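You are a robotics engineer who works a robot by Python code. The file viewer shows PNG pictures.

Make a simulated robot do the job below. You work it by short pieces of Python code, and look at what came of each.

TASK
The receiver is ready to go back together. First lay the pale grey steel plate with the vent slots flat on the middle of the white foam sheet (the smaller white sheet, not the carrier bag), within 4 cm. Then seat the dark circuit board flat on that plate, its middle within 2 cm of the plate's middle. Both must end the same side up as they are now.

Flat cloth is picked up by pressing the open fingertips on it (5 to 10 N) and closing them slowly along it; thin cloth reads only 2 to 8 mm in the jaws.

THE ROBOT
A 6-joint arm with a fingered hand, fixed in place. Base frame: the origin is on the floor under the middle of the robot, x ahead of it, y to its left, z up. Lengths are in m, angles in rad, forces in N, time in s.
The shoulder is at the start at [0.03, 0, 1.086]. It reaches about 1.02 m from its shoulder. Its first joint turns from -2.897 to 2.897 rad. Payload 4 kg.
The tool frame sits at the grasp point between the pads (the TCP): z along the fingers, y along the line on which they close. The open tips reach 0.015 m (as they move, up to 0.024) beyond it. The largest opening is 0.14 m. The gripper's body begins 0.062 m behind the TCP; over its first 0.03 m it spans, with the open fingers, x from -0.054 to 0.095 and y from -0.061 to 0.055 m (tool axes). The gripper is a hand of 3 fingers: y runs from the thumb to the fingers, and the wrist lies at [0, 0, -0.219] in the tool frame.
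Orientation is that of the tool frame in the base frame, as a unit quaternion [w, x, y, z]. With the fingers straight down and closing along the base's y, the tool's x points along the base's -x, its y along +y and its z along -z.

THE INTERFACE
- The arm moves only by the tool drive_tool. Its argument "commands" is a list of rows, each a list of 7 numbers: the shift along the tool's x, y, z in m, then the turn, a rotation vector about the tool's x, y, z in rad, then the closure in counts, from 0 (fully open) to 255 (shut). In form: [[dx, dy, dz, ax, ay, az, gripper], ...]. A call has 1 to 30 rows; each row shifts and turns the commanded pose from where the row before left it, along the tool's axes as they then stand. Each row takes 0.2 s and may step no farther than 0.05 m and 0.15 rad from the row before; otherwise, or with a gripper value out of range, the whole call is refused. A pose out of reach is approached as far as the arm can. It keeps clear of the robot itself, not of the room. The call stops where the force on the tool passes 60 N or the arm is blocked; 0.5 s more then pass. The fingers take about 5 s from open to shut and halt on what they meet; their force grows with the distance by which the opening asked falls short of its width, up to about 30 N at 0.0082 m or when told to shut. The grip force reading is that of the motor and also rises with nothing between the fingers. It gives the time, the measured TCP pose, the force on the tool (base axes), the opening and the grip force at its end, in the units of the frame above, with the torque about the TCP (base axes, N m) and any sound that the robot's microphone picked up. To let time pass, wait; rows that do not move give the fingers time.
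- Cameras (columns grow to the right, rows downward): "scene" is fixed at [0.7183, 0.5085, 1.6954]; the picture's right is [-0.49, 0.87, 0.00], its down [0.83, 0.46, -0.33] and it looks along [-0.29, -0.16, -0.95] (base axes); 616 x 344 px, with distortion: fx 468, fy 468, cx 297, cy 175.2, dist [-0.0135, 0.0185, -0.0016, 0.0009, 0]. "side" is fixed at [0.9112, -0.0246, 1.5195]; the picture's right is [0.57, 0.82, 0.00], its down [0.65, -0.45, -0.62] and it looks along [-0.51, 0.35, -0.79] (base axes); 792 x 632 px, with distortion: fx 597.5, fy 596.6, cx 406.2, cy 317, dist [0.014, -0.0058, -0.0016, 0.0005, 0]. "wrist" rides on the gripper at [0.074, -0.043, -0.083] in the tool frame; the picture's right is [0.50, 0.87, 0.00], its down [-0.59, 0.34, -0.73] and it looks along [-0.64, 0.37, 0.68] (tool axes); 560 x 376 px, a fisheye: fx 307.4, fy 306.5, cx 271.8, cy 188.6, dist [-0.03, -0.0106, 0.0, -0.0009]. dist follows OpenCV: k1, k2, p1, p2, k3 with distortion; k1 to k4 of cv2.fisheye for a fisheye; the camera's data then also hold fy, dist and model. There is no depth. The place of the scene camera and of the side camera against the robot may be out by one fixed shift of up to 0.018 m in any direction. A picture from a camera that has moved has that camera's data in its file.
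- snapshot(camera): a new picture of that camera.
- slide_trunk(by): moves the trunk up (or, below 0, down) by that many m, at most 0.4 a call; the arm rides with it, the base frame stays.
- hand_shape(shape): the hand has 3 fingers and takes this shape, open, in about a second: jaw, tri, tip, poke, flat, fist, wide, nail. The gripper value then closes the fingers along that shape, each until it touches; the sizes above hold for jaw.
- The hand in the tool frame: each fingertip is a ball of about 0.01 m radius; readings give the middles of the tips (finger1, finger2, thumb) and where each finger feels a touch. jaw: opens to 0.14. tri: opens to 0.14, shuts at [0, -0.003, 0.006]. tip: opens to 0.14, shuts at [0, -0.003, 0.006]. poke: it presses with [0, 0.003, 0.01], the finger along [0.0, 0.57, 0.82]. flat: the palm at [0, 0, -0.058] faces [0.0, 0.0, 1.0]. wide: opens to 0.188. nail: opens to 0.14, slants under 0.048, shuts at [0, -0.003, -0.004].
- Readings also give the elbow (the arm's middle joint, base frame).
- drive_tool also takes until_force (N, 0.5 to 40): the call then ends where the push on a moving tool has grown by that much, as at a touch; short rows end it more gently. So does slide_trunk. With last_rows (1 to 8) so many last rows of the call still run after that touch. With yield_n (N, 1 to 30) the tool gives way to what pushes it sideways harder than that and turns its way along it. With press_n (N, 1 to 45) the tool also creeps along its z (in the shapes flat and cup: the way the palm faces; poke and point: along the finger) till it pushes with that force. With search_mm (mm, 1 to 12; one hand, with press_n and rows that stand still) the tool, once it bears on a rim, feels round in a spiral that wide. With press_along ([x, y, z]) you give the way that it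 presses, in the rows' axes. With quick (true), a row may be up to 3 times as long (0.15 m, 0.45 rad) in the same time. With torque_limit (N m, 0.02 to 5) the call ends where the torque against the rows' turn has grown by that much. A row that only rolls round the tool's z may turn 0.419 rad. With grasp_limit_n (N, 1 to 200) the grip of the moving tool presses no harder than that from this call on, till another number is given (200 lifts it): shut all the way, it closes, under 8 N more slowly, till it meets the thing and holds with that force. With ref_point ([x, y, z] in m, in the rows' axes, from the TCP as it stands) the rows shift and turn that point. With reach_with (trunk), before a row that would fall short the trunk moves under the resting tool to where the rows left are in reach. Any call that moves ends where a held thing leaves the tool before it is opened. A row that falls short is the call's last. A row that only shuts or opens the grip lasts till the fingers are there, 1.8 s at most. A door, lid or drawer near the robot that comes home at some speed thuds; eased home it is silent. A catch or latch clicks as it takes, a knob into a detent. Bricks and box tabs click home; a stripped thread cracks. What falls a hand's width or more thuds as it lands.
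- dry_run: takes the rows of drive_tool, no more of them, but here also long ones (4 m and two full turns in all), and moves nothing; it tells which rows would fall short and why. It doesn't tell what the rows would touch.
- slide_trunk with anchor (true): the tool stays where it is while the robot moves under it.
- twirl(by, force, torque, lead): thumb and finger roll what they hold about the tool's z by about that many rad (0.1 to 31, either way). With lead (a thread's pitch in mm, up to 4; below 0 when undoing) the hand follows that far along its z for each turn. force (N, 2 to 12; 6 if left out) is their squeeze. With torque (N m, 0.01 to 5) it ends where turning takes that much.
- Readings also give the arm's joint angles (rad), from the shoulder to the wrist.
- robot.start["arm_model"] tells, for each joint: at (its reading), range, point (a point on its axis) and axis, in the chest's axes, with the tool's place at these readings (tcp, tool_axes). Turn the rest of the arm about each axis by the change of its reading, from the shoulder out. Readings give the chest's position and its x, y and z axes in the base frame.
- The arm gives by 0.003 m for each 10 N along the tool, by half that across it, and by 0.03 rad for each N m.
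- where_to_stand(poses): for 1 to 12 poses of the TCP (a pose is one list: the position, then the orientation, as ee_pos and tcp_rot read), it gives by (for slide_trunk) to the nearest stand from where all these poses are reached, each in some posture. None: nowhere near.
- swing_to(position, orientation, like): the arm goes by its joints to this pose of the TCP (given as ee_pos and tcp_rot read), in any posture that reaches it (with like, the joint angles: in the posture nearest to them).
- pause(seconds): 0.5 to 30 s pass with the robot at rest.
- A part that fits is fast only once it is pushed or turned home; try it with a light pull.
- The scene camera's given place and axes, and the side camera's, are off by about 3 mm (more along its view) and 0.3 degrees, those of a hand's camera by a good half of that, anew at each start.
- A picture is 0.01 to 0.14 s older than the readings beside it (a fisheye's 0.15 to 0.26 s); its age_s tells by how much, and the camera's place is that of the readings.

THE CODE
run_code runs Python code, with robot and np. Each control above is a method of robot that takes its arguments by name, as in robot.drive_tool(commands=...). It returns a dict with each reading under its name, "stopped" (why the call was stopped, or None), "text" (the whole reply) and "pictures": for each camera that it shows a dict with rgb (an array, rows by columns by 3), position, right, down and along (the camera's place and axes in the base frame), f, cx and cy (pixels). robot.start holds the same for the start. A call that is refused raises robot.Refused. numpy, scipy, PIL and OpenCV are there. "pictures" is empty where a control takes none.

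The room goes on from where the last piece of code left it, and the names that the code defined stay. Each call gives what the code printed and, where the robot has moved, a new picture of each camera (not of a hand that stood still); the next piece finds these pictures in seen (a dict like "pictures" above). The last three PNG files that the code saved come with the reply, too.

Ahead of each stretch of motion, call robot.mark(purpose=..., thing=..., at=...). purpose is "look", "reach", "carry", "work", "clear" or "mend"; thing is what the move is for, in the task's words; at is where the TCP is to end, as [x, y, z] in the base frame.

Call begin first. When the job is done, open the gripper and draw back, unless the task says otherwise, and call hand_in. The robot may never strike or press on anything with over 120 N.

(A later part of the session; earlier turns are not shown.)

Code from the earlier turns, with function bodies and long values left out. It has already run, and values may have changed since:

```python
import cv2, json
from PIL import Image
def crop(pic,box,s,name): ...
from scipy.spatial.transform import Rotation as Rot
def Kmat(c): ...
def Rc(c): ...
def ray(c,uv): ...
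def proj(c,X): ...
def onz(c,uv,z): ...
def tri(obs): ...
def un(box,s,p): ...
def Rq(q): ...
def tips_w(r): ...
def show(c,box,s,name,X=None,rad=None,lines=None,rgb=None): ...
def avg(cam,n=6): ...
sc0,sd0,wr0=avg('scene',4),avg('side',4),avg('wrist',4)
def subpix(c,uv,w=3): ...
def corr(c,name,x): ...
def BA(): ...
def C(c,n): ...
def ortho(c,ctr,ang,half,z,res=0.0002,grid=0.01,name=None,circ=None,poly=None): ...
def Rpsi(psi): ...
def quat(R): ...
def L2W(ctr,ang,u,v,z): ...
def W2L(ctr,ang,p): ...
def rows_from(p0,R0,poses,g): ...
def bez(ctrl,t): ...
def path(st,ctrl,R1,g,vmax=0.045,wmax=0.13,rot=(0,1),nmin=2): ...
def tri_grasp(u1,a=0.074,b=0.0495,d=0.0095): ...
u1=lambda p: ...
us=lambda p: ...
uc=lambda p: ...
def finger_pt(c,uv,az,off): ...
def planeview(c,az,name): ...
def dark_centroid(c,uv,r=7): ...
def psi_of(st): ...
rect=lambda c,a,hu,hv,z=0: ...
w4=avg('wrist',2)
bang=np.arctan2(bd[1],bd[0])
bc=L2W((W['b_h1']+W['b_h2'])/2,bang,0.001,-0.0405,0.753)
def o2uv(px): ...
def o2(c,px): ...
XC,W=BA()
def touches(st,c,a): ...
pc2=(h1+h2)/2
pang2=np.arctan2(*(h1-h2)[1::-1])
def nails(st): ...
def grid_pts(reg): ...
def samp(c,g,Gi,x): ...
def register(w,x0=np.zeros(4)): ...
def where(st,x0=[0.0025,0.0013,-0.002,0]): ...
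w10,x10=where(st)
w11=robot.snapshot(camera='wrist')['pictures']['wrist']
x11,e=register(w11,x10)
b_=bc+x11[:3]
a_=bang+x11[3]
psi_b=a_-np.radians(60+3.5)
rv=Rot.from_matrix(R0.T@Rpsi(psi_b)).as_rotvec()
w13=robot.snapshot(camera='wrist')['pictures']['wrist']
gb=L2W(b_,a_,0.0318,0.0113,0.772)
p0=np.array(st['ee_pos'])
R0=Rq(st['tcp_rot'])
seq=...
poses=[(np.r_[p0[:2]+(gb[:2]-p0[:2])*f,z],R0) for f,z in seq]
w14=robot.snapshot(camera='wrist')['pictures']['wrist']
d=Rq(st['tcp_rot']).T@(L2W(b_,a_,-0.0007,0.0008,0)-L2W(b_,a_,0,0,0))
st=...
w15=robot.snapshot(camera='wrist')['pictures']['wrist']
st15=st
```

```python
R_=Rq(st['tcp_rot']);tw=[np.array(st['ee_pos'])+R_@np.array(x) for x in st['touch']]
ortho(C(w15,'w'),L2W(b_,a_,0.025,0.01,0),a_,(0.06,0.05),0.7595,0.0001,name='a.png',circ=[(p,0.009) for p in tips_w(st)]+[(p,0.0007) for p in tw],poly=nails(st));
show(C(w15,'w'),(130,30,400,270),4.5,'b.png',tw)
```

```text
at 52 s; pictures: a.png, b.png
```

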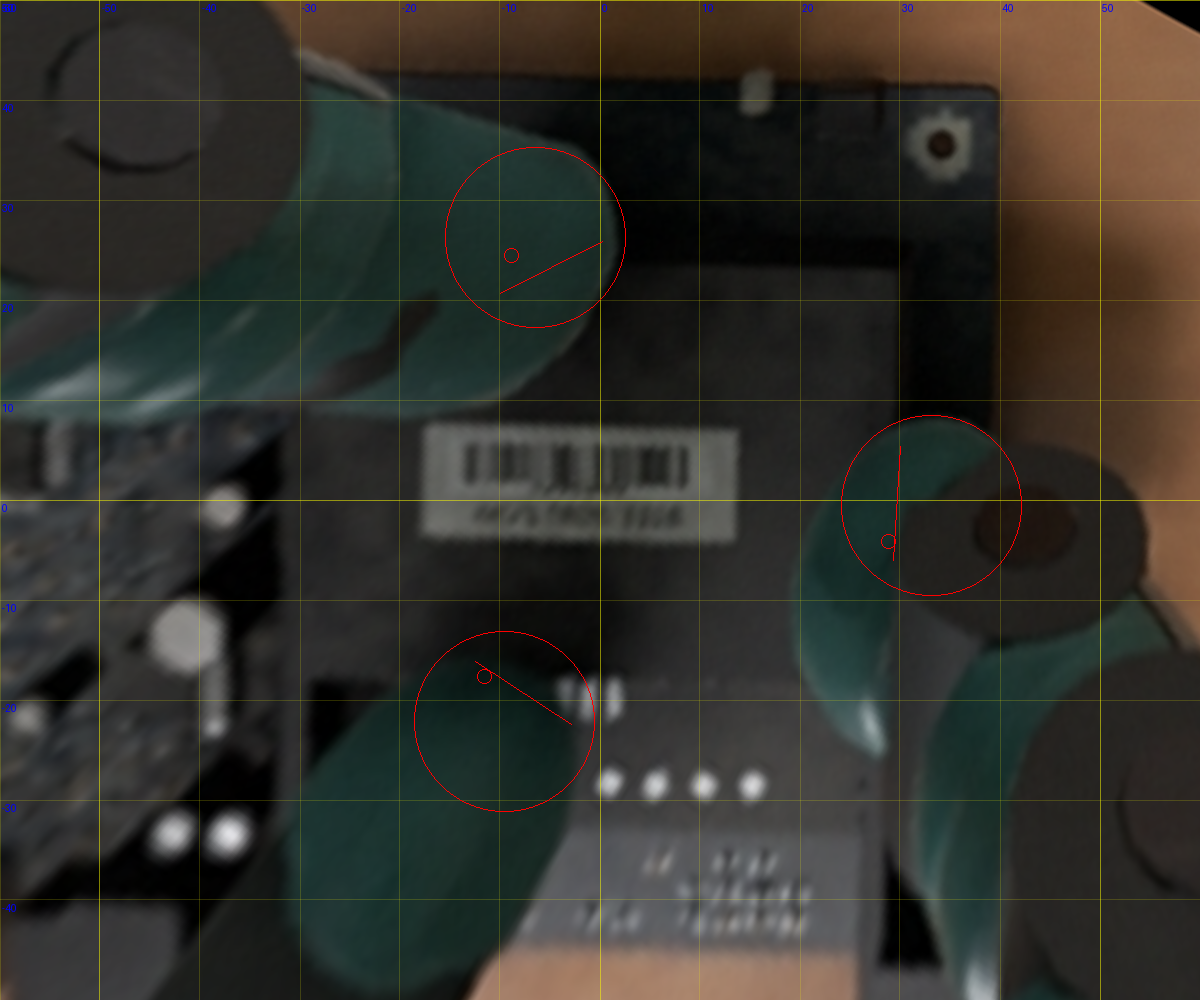

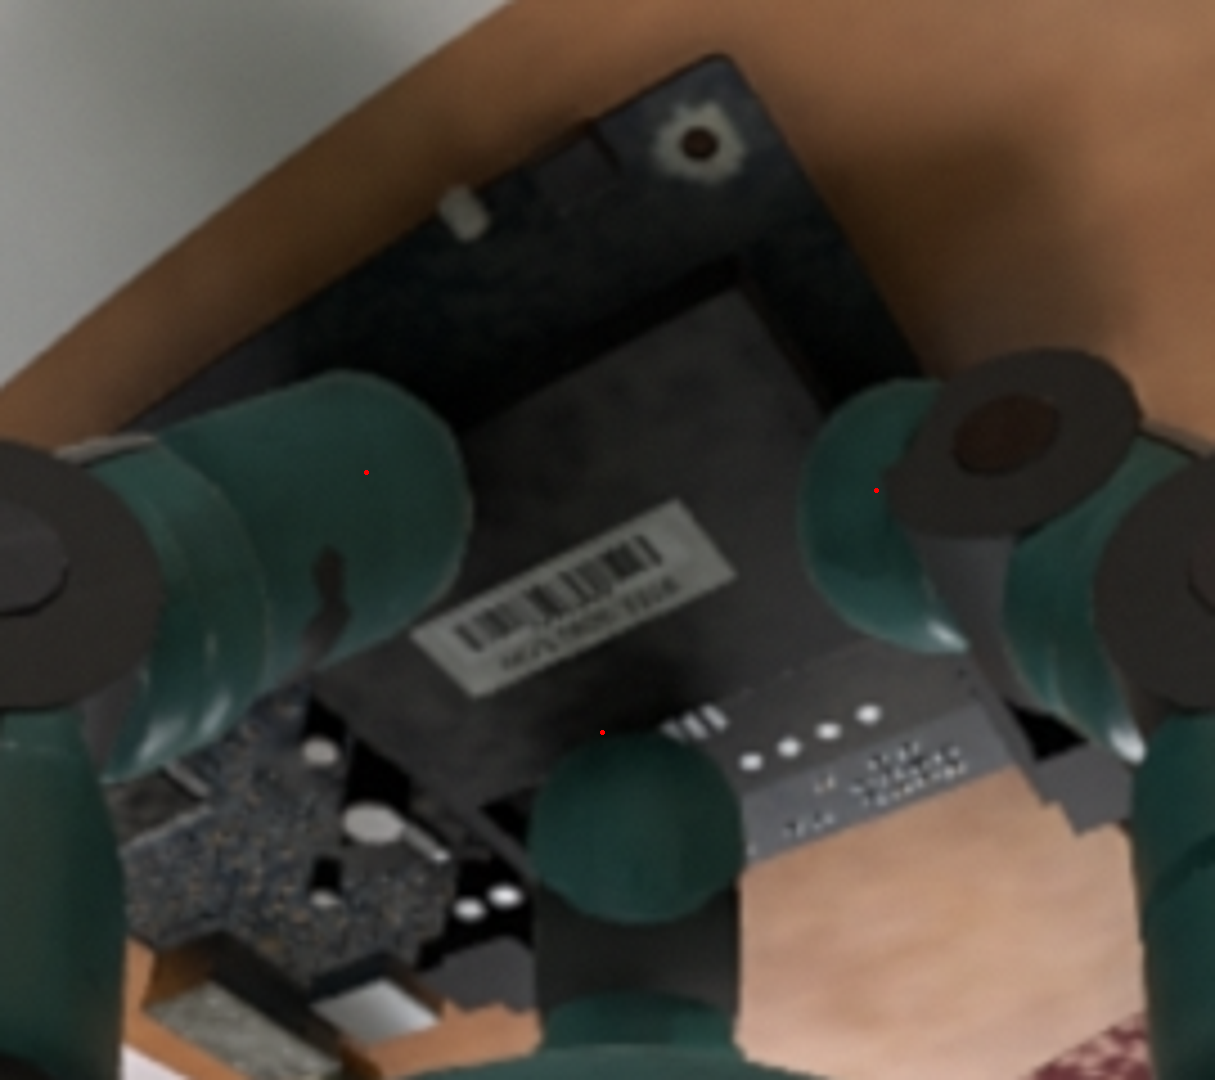

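```python
tgt=L2W(pc2,pang2,0.036,0.005,0.785)
robot.mark(purpose='carry',thing='dark circuit board',at=[float(a) for a in tgt])
st=robot.drive_tool(commands=[[0,0,-d,0,0,0,215] for d in(0.001,0.002,0.003,0.003,0.002)]);print(st['text'])
touches(st,b_,a_)
w16=robot.snapshot(camera='wrist')['pictures']['wrist'];st16=st
```

```text
t: 53.5
ee_pos: [0.7518, 0.2299, 0.7821]
tcp_rot: [0.001, 0.822, 0.57, 0.001]
force: [-0.8, 0.2, -1.0]
wrist_torque: [0.0, -0.03, -0.02]
gripper_width: 0.0338
grip_force: 9.4
shape: jaw
fingertips: [[0.0228, 0.013, 0.0049], [-0.025, 0.0145, 0.006], [-0.0007, -0.0274, 0.0063]]
touch: [[0.0166, 0.0166, 0.0172], [-0.0251, 0.0095, 0.0162], [-0.0058, -0.0273, 0.0169]]
joint angles: [-0.307, 1.382, 0.0, 2.04, 0.0, 1.569, 0.667]
elbow: [0.3687, 0.1092, 1.1525]
joints allow a turn about the tool's z of: [2.269, -3.665]
trunk travel left (down, up): [-0.085, 0.505]
chest position: [0.0002, 0.0015, 1.0853]
chest axes: [[1.0, 0.0, -0.0004], [0.0, 1.0, -0.0002], [0.0004, 0.0002, 1.0]]
tip [57.4 10.4] z 0.7772  touch [53.5  4.4] z 0.7650
tip [ 15.3 -12.3] z 0.7761  touch [13.  -7.9] z 0.7659
tip [18.3 36.1] z 0.7757  touch [13.8 33.7] z 0.7651
at 53 s; pictures: scene, wrist, side
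```

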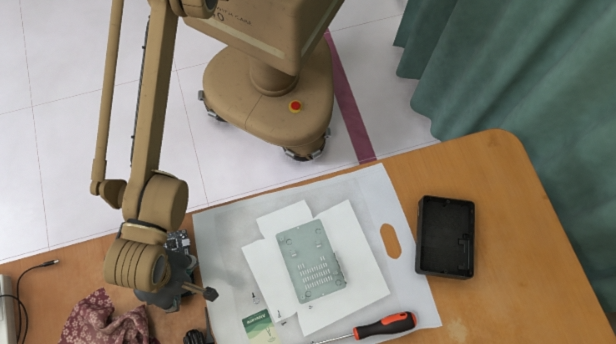

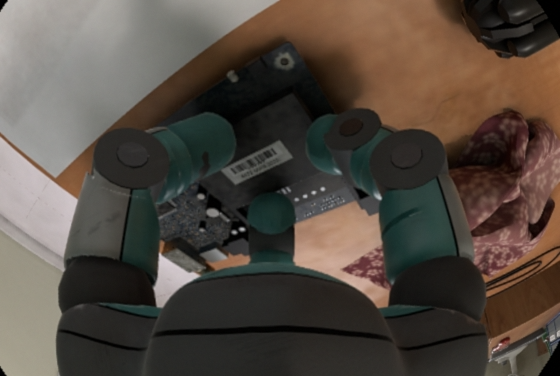

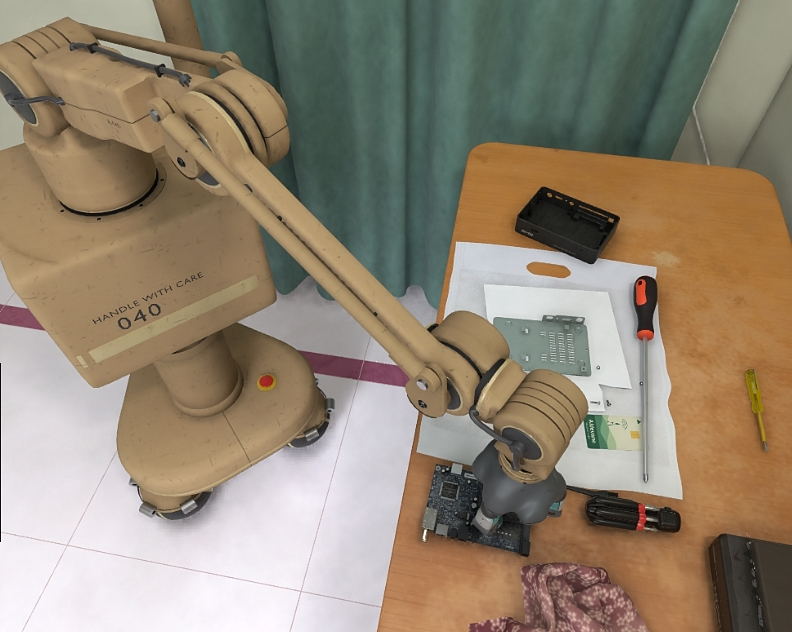

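```python
w17=robot.snapshot(camera='wrist')['pictures']['wrist']
PT=np.array([[284,61],[233,77],[256,162],[213,213],[322,188],[205,265],[232,234],[201,197]],np.float32)
def flow(a,b):
    ga,gb_=[cv2.cvtColor(x['rgb'],cv2.COLOR_RGB2GRAY) for x in(a,b)];out=[]
    for u,v in PT.astype(int):
        m=cv2.matchTemplate(cv2.resize(gb_[v-14:v+15,u-14:u+15],None,fx=5,fy=5,interpolation=cv2.INTER_CUBIC),cv2.resize(ga[v-7:v+8,u-7:u+8],None,fx=5,fy=5,interpolation=cv2.INTER_CUBIC),cv2.TM_CCOEFF_NORMED)
        out.append(((np.array(cv2.minMaxLoc(m)[3])-35)/5).tolist())
    return out
print(flow(w15,w16));print(flow(w16,w17))
cw4=C(w4,'w');h1=onz(cw4,dark_centroid(w4,(344,47),4),0.7565);h2=onz(cw4,dark_centroid(w4,(156,164),3),0.7565)
pc2=(h1+h2)/2;pang2=np.arctan2(*(h1-h2)[1::-1]);print(pc2,np.degrees(pang2),np.linalg.norm(h1-h2))
print(W2L(b_,a_,st15['ee_pos']),np.degrees(a_),np.degrees(psi_of(st15)))
```

```text
[[-1.0, -0.4], [-0.4, -0.8], [-0.4, -0.6], [-0.2, -0.4], [-0.2, 0.4], [-0.2, 0.8], [0.0, 0.2], [-0.2, -0.6]]
[[0.0, 0.0], [0.0, 0.0], [0.0, 0.0], [0.0, 0.0], [0.0, 0.0], [0.0, 0.0], [0.0, 0.0], [0.0, 0.0]]
[0.5846 0.4433 0.7565] 49.02860131821814 0.1439003020377774
[0.0313 0.012 ] 42.99497755452858 -20.363344738117462
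at 53 s; pictures: none, as the robot has not moved
```

```python
tgt=L2W(pc2,pang2,0.0362,0.0092-0.0040,0.785);psi_t=pang2-np.radians(62.4)
robot.mark(purpose='carry',thing='dark circuit board',at=[float(a) for a in tgt])
p0=np.array(st['ee_pos']);hv=np.r_[tgt[:2],0.80];dv=hv-p0
rows=path(st,[p0+[0,0,0.028]+0.05*dv,hv-0.2*dv+[0,0,0.014],hv],Rpsi(psi_t),215,vmax=0.024);print(len(rows))
st=robot.drive_tool(commands=rows);print(st['text'])
touches(st,pc2,pang2);print(W2L(pc2,pang2,st['ee_pos']))
w18=robot.snapshot(camera='wrist')['pictures']['wrist'];print(flow(w16,w18))
ortho(C(w18,'w'),pc2,pang2,(0.1,0.075),0.7565,0.00025,name='a.png');
ortho(C(st['pictures']['side'],'side'),pc2,pang2,(0.1,0.075),st['ee_pos'][2]-0.0207,0.00025,name='b.png',poly=[rect(pc2,pang2,0.075,0.05)]);
```

```text
16
t: 57.1
ee_pos: [0.6065, 0.4759, 0.801]
tcp_rot: [-0.003, 0.786, 0.618, 0.001]
force: [-0.2, 0.8, -0.3]
wrist_torque: [0.05, 0.02, -0.02]
gripper_width: 0.0338
grip_force: 10.1
shape: jaw
fingertips: [[0.0141, 0.0087, 0.0], [-0.0241, 0.0141, 0.0059], [-0.0008, -0.0272, 0.0048]]
touch: [-, [-0.0261, 0.0094, 0.0165], [-0.0056, -0.027, 0.0173]]
joint angles: [-0.689, 1.3, 0.0, 2.073, 0.003, 1.567, 0.927]
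elbow: [0.3002, 0.223, 1.1831]
joints allow a turn about the tool's z of: [2.094, -3.84]
trunk travel left (down, up): [-0.085, 0.505]
chest position: [0.0001, 0.0017, 1.0853]
chest axes: [[1.0, 0.0, -0.0003], [0.0, 1.0, -0.0004], [0.0003, 0.0004, 1.0]]
tip [55.5  3.6] z 0.8010
tip [ 24.  -18.7] z 0.7949  touch [ 20.1 -15.4] z 0.7843
tip [25.8 28.7] z 0.7963  touch [21.6 26.4] z 0.7838
[0.039  0.0049]
[[-2.4, -5.0], [2.0, -3.4], [2.6, -3.0], [3.2, 7.0], [-7.0, 1.2], [4.4, 5.0], [2.2, 7.0], [2.6, 7.0]]
Traceback (most recent call last):
  File "code44", line 10, in <module>
    ortho(C(st['pictures']['side'],'side'),pc2,pang2,(0.1,0.075),st['ee_pos'][2]-0.0207,0.00025,name='b.png',poly=[rect(pc2,pang2,0.075,0.05)]);
            ~~~~~~~~~~~~~~^^^^^^^^
KeyError: 'side'
at 57 s; pictures: scene, wrist, side, a.png
```

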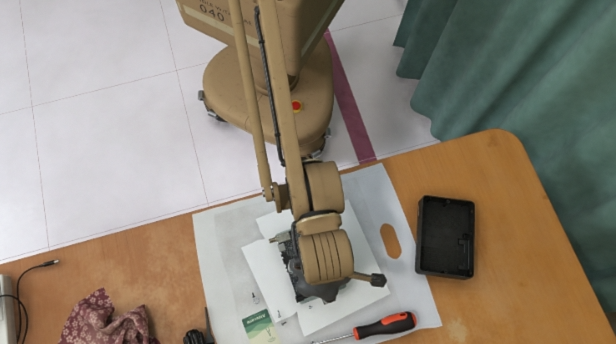

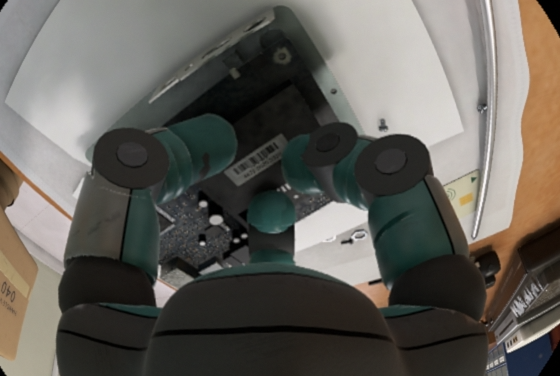

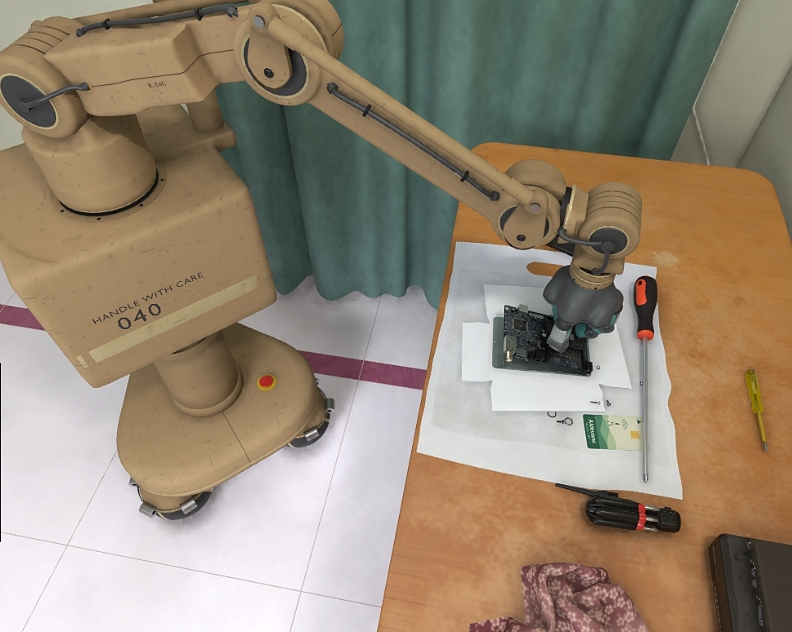

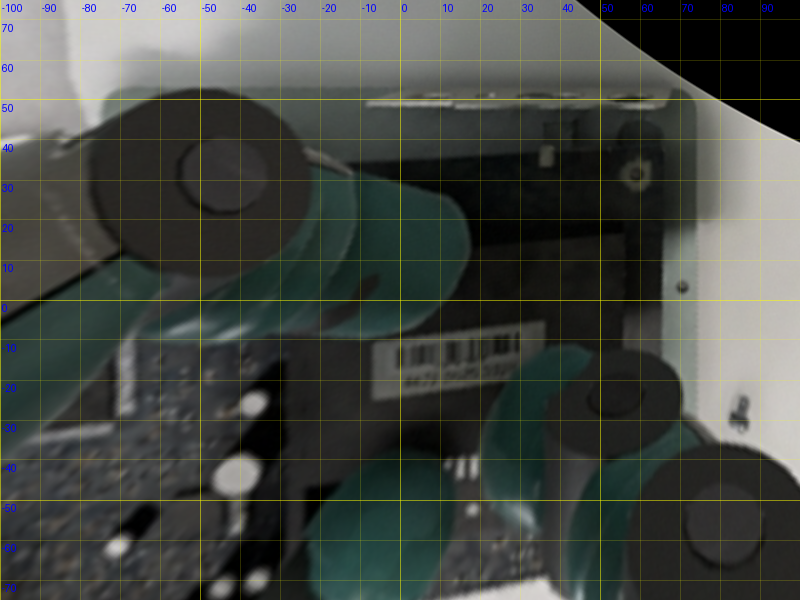

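```python
p0=np.array(st['ee_pos']);R0=Rq(st['tcp_rot']);g_=L2W(pc2,pang2,0.0365,0.0062,0)
seq=((0.3,0.799),(0.7,0.796),(1,0.793),(1,0.791),(1,0.789),(1,0.7875),(1,0.786),(1,0.785),(1,0.784),(1,0.783),(1,0.782),(1,0.781),(1,0.78))
st=robot.drive_tool(commands=rows_from(p0,R0,[(np.r_[p0[:2]+(g_[:2]-p0[:2])*f,z],R0) for f,z in seq],215),until_force=2.5);print(st['text'])
touches(st,pc2,pang2)
```

```text
t: 59.9
ee_pos: [0.6038, 0.4741, 0.7835]
tcp_rot: [-0.002, 0.786, 0.618, 0.002]
force: [-0.8, -0.9, 0.9]
wrist_torque: [-0.02, -0.09, 0.01]
gripper_width: 0.0342
grip_force: 9.9
shape: jaw
fingertips: [[0.0141, 0.0087, 0.0], [-0.0239, 0.0143, 0.0048], [-0.0008, -0.0272, 0.0048]]
touch: [-, [-0.0249, 0.0099, 0.0155], [-0.0056, -0.0265, 0.0168]]
joint angles: [-0.689, 1.323, 0.0, 2.105, 0.003, 1.566, 0.929]
elbow: [0.301, 0.2238, 1.179]
joints allow a turn about the tool's z of: [2.094, -3.84]
trunk travel left (down, up): [-0.085, 0.505]
chest position: [0.0001, 0.0016, 1.0853]
chest axes: [[1.0, 0.0, -0.0003], [0.0, 1.0, -0.0003], [0.0003, 0.0003, 1.0]]
stopped in row 11: the force on the tool changed by as much as was asked; the commanded pose now lies on the row's line, as far along as the tool got
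tip [52.4  4.5] z 0.7836
tip [ 21.2 -17.9] z 0.7786  touch [ 18.3 -14.4] z 0.7679
tip [22.7 29.6] z 0.7787  touch [18.8 26.8] z 0.7667
at 60 s; pictures: scene, wrist, side
```

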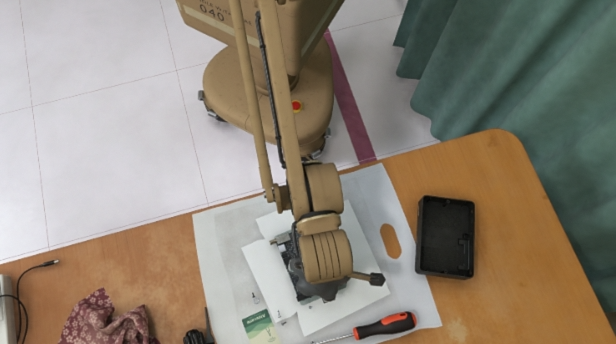

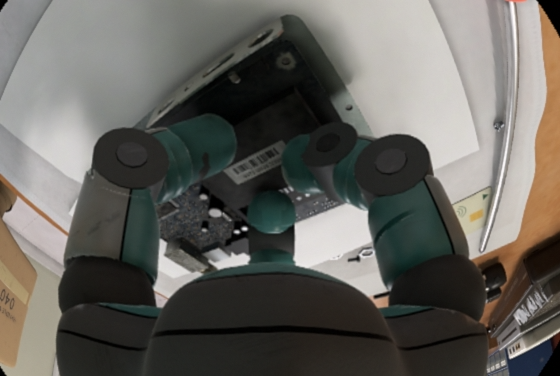

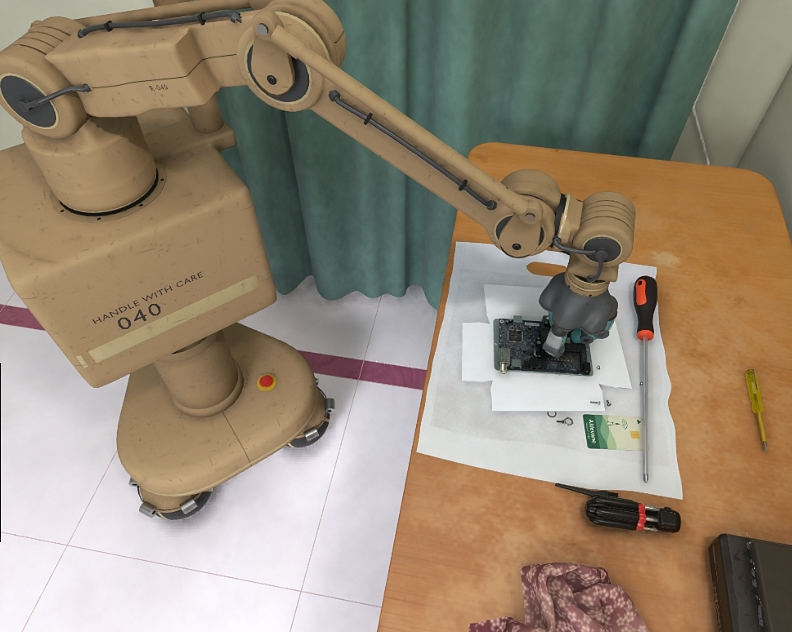

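```python
end=np.array([0.50,0.27,0.93])
robot.mark(purpose='clear',thing='dark circuit board',at=[float(a) for a in end])
ax=np.array([-0.468,0.883,0])
st=robot.drive_tool(commands=[[0,0,0,*map(float,ax*0.05),215],[0,0,0,*map(float,ax*0.05),205],[0,0,0,0,0,0,168]],ref_point=[-0.0152,-0.0083,0.016]);print(st['text'])
touches(st,pc2,pang2)
if st['grip_force']<1:
    st=robot.drive_tool(commands=rows_from(np.array(st['ee_pos']),Rq(st['tcp_rot']),[(np.array(st['ee_pos'])+[0,0,h],Rq(st['tcp_rot'])) for h in(0.003,0.009,0.018,0.03,0.04)],168));print(st['text'])
w19=robot.snapshot(camera='wrist')['pictures']['wrist']
ortho(C(w19,'w'),pc2,pang2,(0.1,0.075),0.763,0.0002,name='a.png');
```

```text
t: 61.3
ee_pos: [0.6012, 0.4733, 0.7869]
tcp_rot: [-0.011, 0.783, 0.62, 0.048]
force: [0.1, 0.1, 1.0]
wrist_torque: [0.02, 0.01, 0.03]
gripper_width: 0.0498
grip_force: 0.1
shape: jaw
fingertips: [[0.0289, 0.0169, 0.0051], [-0.0309, 0.0183, 0.0051], [0.0001, -0.0352, 0.0048]]
joint angles: [-0.686, 1.253, 0.0, 2.187, 0.019, 1.475, 0.915]
elbow: [0.2981, 0.2189, 1.2006]
joints allow a turn about the tool's z of: [2.094, -3.84]
trunk travel left (down, up): [-0.085, 0.505]
chest position: [0.0001, 0.0016, 1.0853]
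chest axes: [[1.0, 0.0, -0.0003], [0.0, 1.0, -0.0003], [0.0003, 0.0003, 1.0]]
tip [67.3  5.7] z 0.7851
tip [ 15.3 -23.4] z 0.7799
tip [17.8 38.4] z 0.7806
t: 62.8
ee_pos: [0.6015, 0.4715, 0.8275]
tcp_rot: [-0.011, 0.783, 0.62, 0.048]
force: [0.4, 0.4, -0.7]
wrist_torque: [-0.01, -0.03, 0.03]
gripper_width: 0.0482
grip_force: 0.1
shape: jaw
fingertips: [[0.0289, 0.0169, 0.0051], [-0.03, 0.0171, 0.006], [0.0, -0.0337, 0.0058]]
joint angles: [-0.686, 1.178, 0.0, 2.138, 0.019, 1.475, 0.915]
elbow: [0.2903, 0.2119, 1.2261]
joints allow a turn about the tool's z of: [2.094, -3.84]
trunk travel left (down, up): [-0.085, 0.505]
chest position: [0.0002, 0.0017, 1.0853]
chest axes: [[1.0, 0.0, -0.0004], [0.0, 1.0, -0.0004], [0.0004, 0.0004, 1.0]]
at 63 s; pictures: scene, wrist, side, a.png
```

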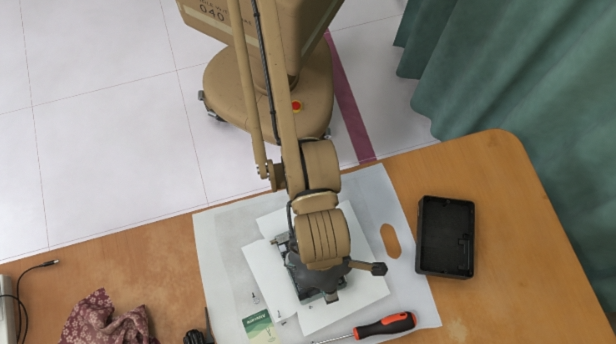

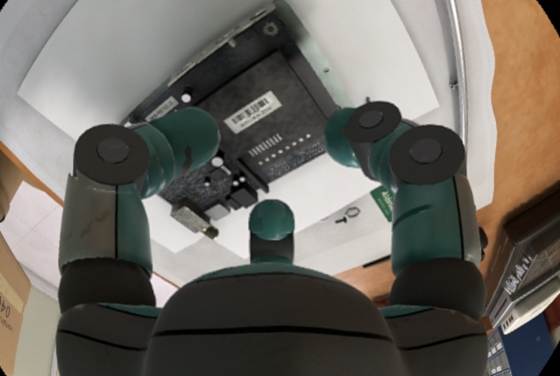

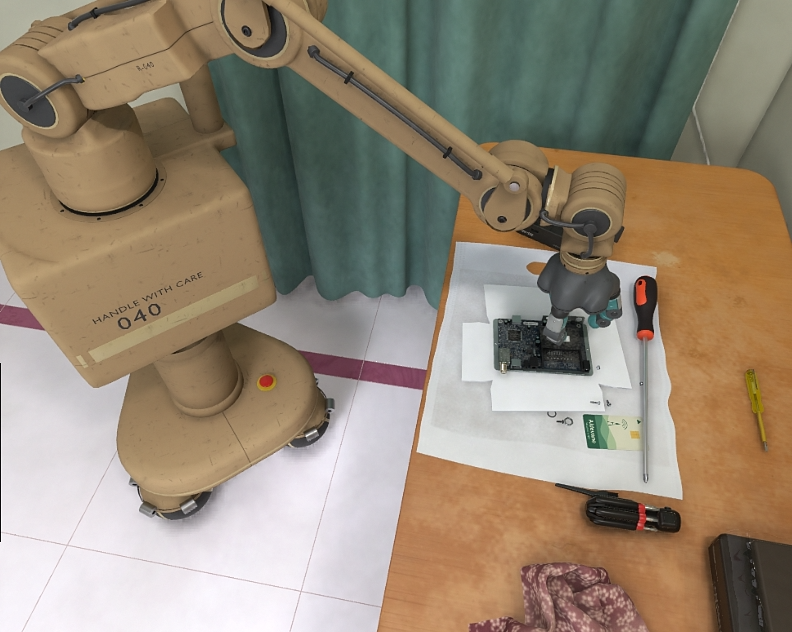

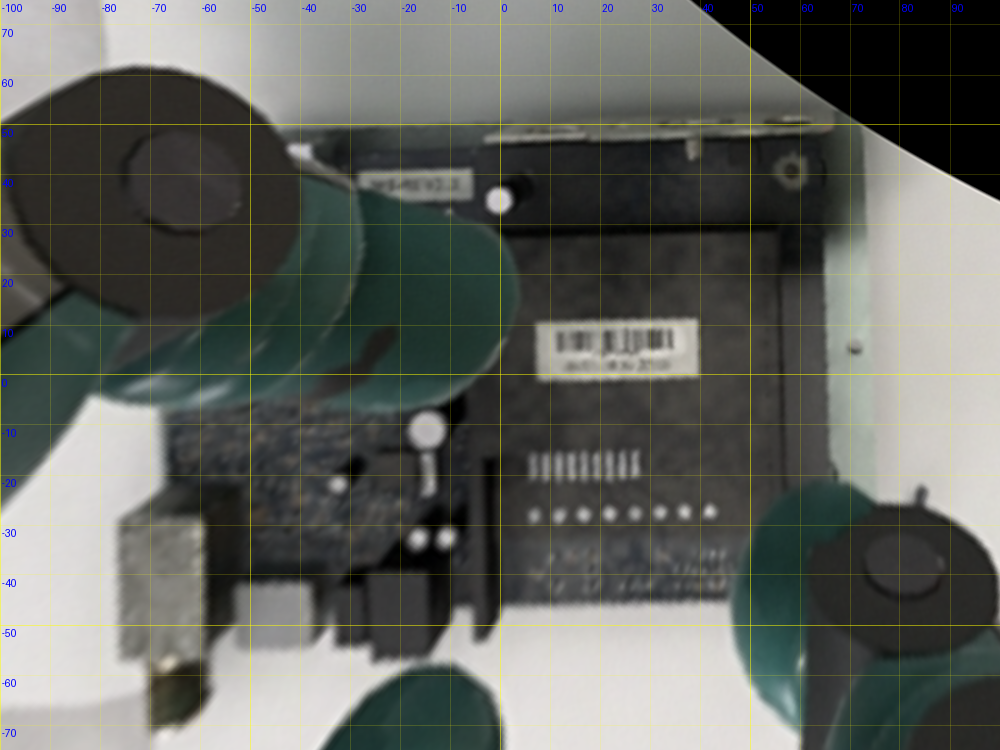

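```python
end=np.array([0.53,0.17,0.95])
robot.mark(purpose='clear',thing='dark circuit board',at=[float(a) for a in end])
p0=np.array(st['ee_pos'])
rows=path(st,[p0+[-0.01,-0.04,0.09],end],Rpsi(psi_of(st)-np.radians(18)),0,vmax=0.032)
for i,r_ in enumerate(rows): r_[6]=float(max(0,round(168*(1-(i+1)/(len(rows)-1)))))
st=robot.drive_tool(commands=rows);print(st['text'])
sdE,scE=avg('side',3),avg('scene',3)
ortho(C(sdE,'side'),pc2,pang2,(0.1,0.075),0.763,0.00018,name='a.png');
ortho(C(scE,'scene'),pc2,pang2,(0.1,0.075),0.763,0.00018,name='b.png');
A=np.hstack([sd0['rgb'][150:632,400:792],sdE['rgb'][150:632,400:792]]);Image.fromarray(A).resize((A.shape[1]*2,A.shape[0]*2),Image.BICUBIC).save('c.png')
```

```text
t: 66.1
ee_pos: [0.53, 0.1712, 0.9482]
tcp_rot: [-0.001, 0.872, 0.489, 0.002]
force: [-0.5, 0.0, -0.4]
wrist_torque: [0.02, 0.0, 0.05]
gripper_width: 0.1284
grip_force: 0.1
shape: jaw
fingertips: [[0.0643, 0.0364, 0.0064], [-0.0644, 0.0369, 0.0059], [0.0001, -0.0734, 0.006]]
joint angles: [-0.328, 0.531, 0.0, 2.334, 0.003, 1.567, 0.878]
elbow: [0.2057, 0.0597, 1.4014]
joints allow a turn about the tool's z of: [2.094, -3.84]
trunk travel left (down, up): [-0.085, 0.505]
chest position: [0.0001, 0.0015, 1.0853]
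chest axes: [[1.0, 0.0, -0.0002], [0.0, 1.0, -0.0002], [0.0002, 0.0002, 1.0]]
at 66 s; pictures: scene, wrist, side, a.png, b.png, c.png
```

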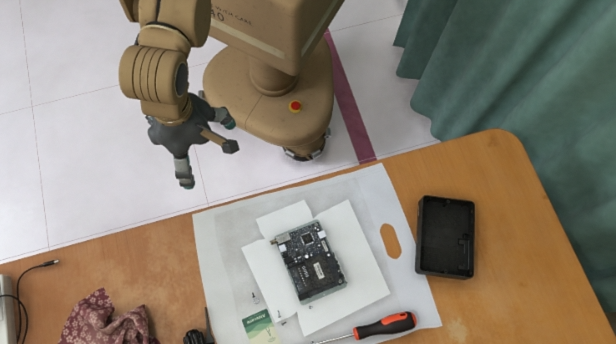

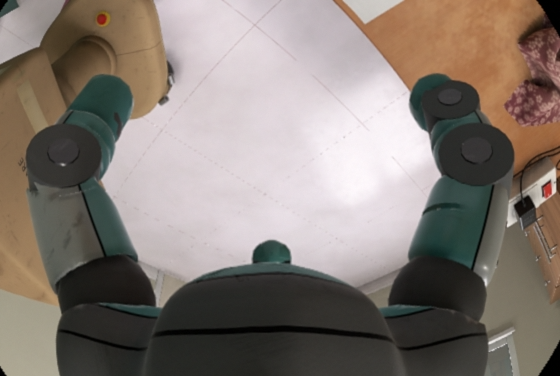

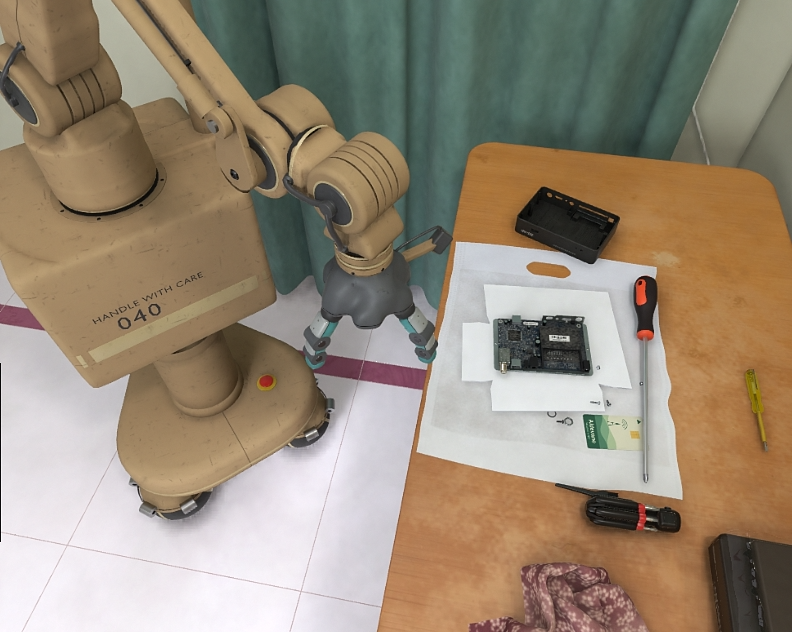

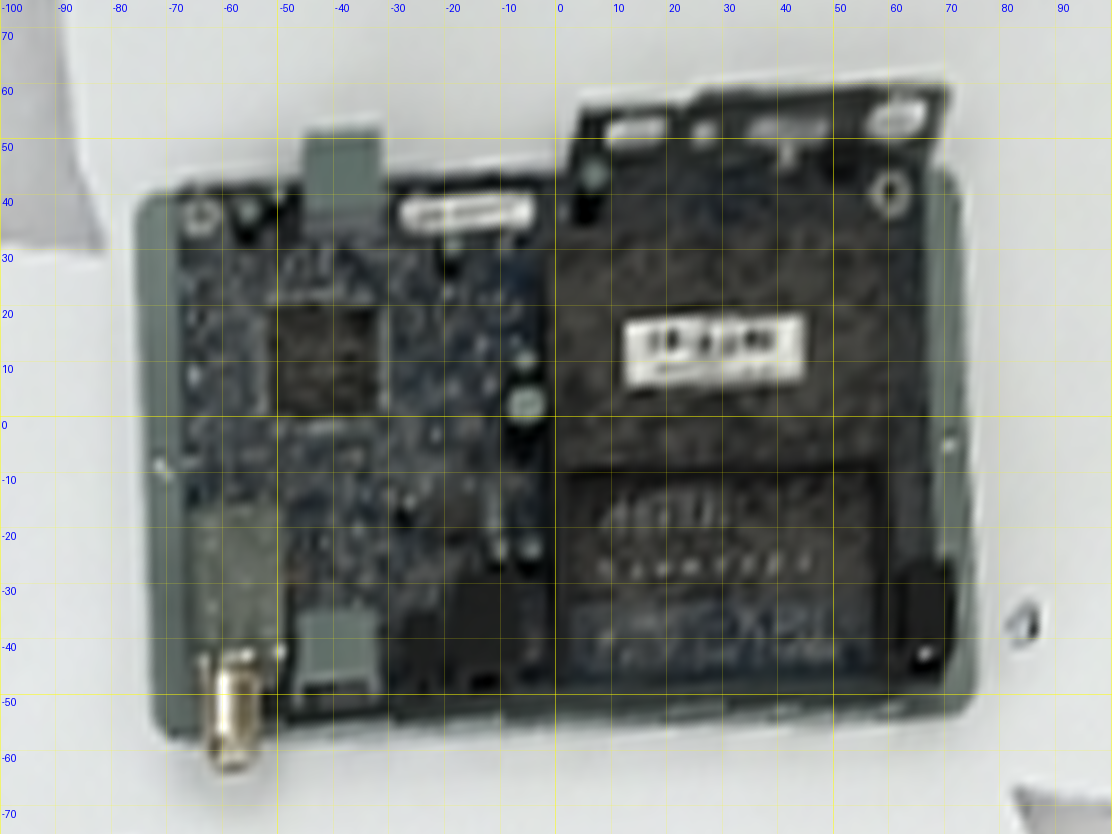

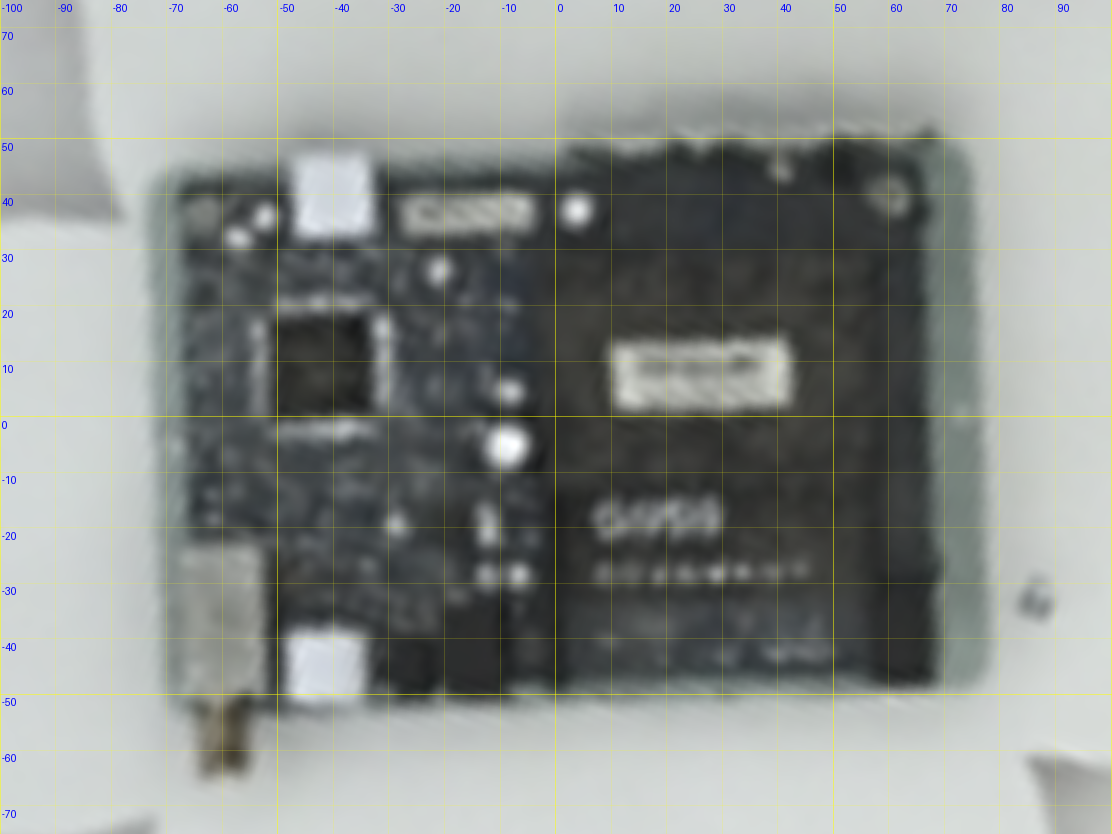

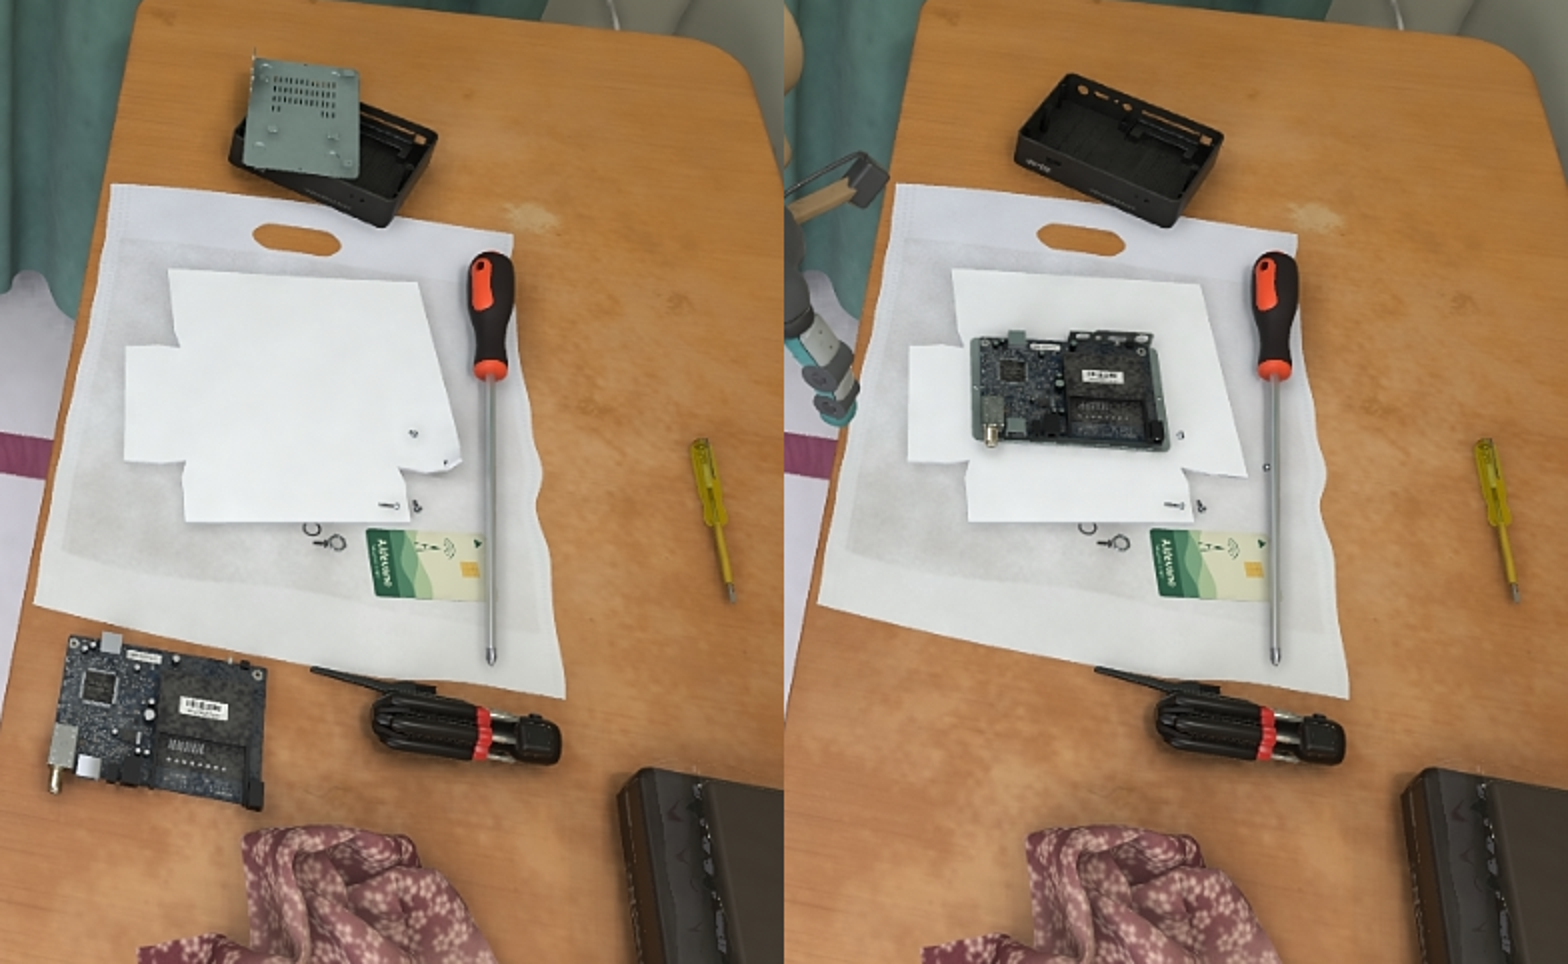

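```python
cs,cc=C(sdE,'side'),C(scE,'scene')
def o3(c,px): return tuple(proj(c,L2W(pc2,pang2,px[0]*0.00018-0.1,0.075-px[1]*0.00018,0.763))[0])
E={}
for k,(a,b) in {'b_h1':((200,217),(201,216)),'b_h2':((890,192),(888,195)),'b_lab':((714,351),(702,374)),'b_lab2':((467,213),(468,214)),'b_cap':((526,404),(507,446)),'b_tun':((238,582),(226,622)),'b_chip':((323,361),(322,367)),'hole1':((948,446),(960,414)),'hole2':((160,466),(176,444))}.items():
    E[k]=tri([(cs,o3(cs,a)),(cc,o3(cc,b))])[0];print(k,np.round(W2L(pc2,pang2,E[k])*1000,1),E[k][2].round(4),'rise',round(E[k][2]-W[k][2],4))
pm=(E['hole1']+E['hole2'])/2;d_=E['b_h2']-E['b_h1'];bm=L2W((E['b_h1']+E['b_h2'])/2,np.arctan2(d_[1],d_[0]),0.001,-0.0405,0)
F=np.array([W['f%d'%i][:2] for i in range(1,11)]);m=cv2.moments((F*1000).astype(np.float32))
print('board-plate',np.linalg.norm((bm-pm)[:2]),'plate-foam',np.linalg.norm(pm[:2]-np.array([m['m10'],m['m01']])/m['m00']/1000),np.linalg.norm(pm[:2]-np.array(cv2.minAreaRect((F*1000).astype(np.float32))[0])/1000))
```

```text
b_h1 [-63.9  36.1] 0.7626 rise 0.0093
b_h2 [60.  39.7] 0.7638 rise 0.0112
b_lab [27.1  7.1] 0.7691 rise 0.0096
b_lab2 [-15.8  36.5] 0.763 rise 0.01
b_cap [-7.3 -6. ] 0.7739 rise 0.0101
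b_tun [-57.8 -37.1] 0.7729 rise 0.0104
b_chip [-41.9   8.8] 0.7643 rise 0.0102
hole1 [72.7  0.9] 0.7547 rise -0.0325
hole2 [-70.1  -4.3] 0.7562 rise -0.0316
board-plate 0.0013552661942475594 plate-foam 0.009002429370009078 0.0032734672177589835
at 66 s; pictures: none, as the robot has not moved
```

Request:
hand_in()

```text
Handed in.
```

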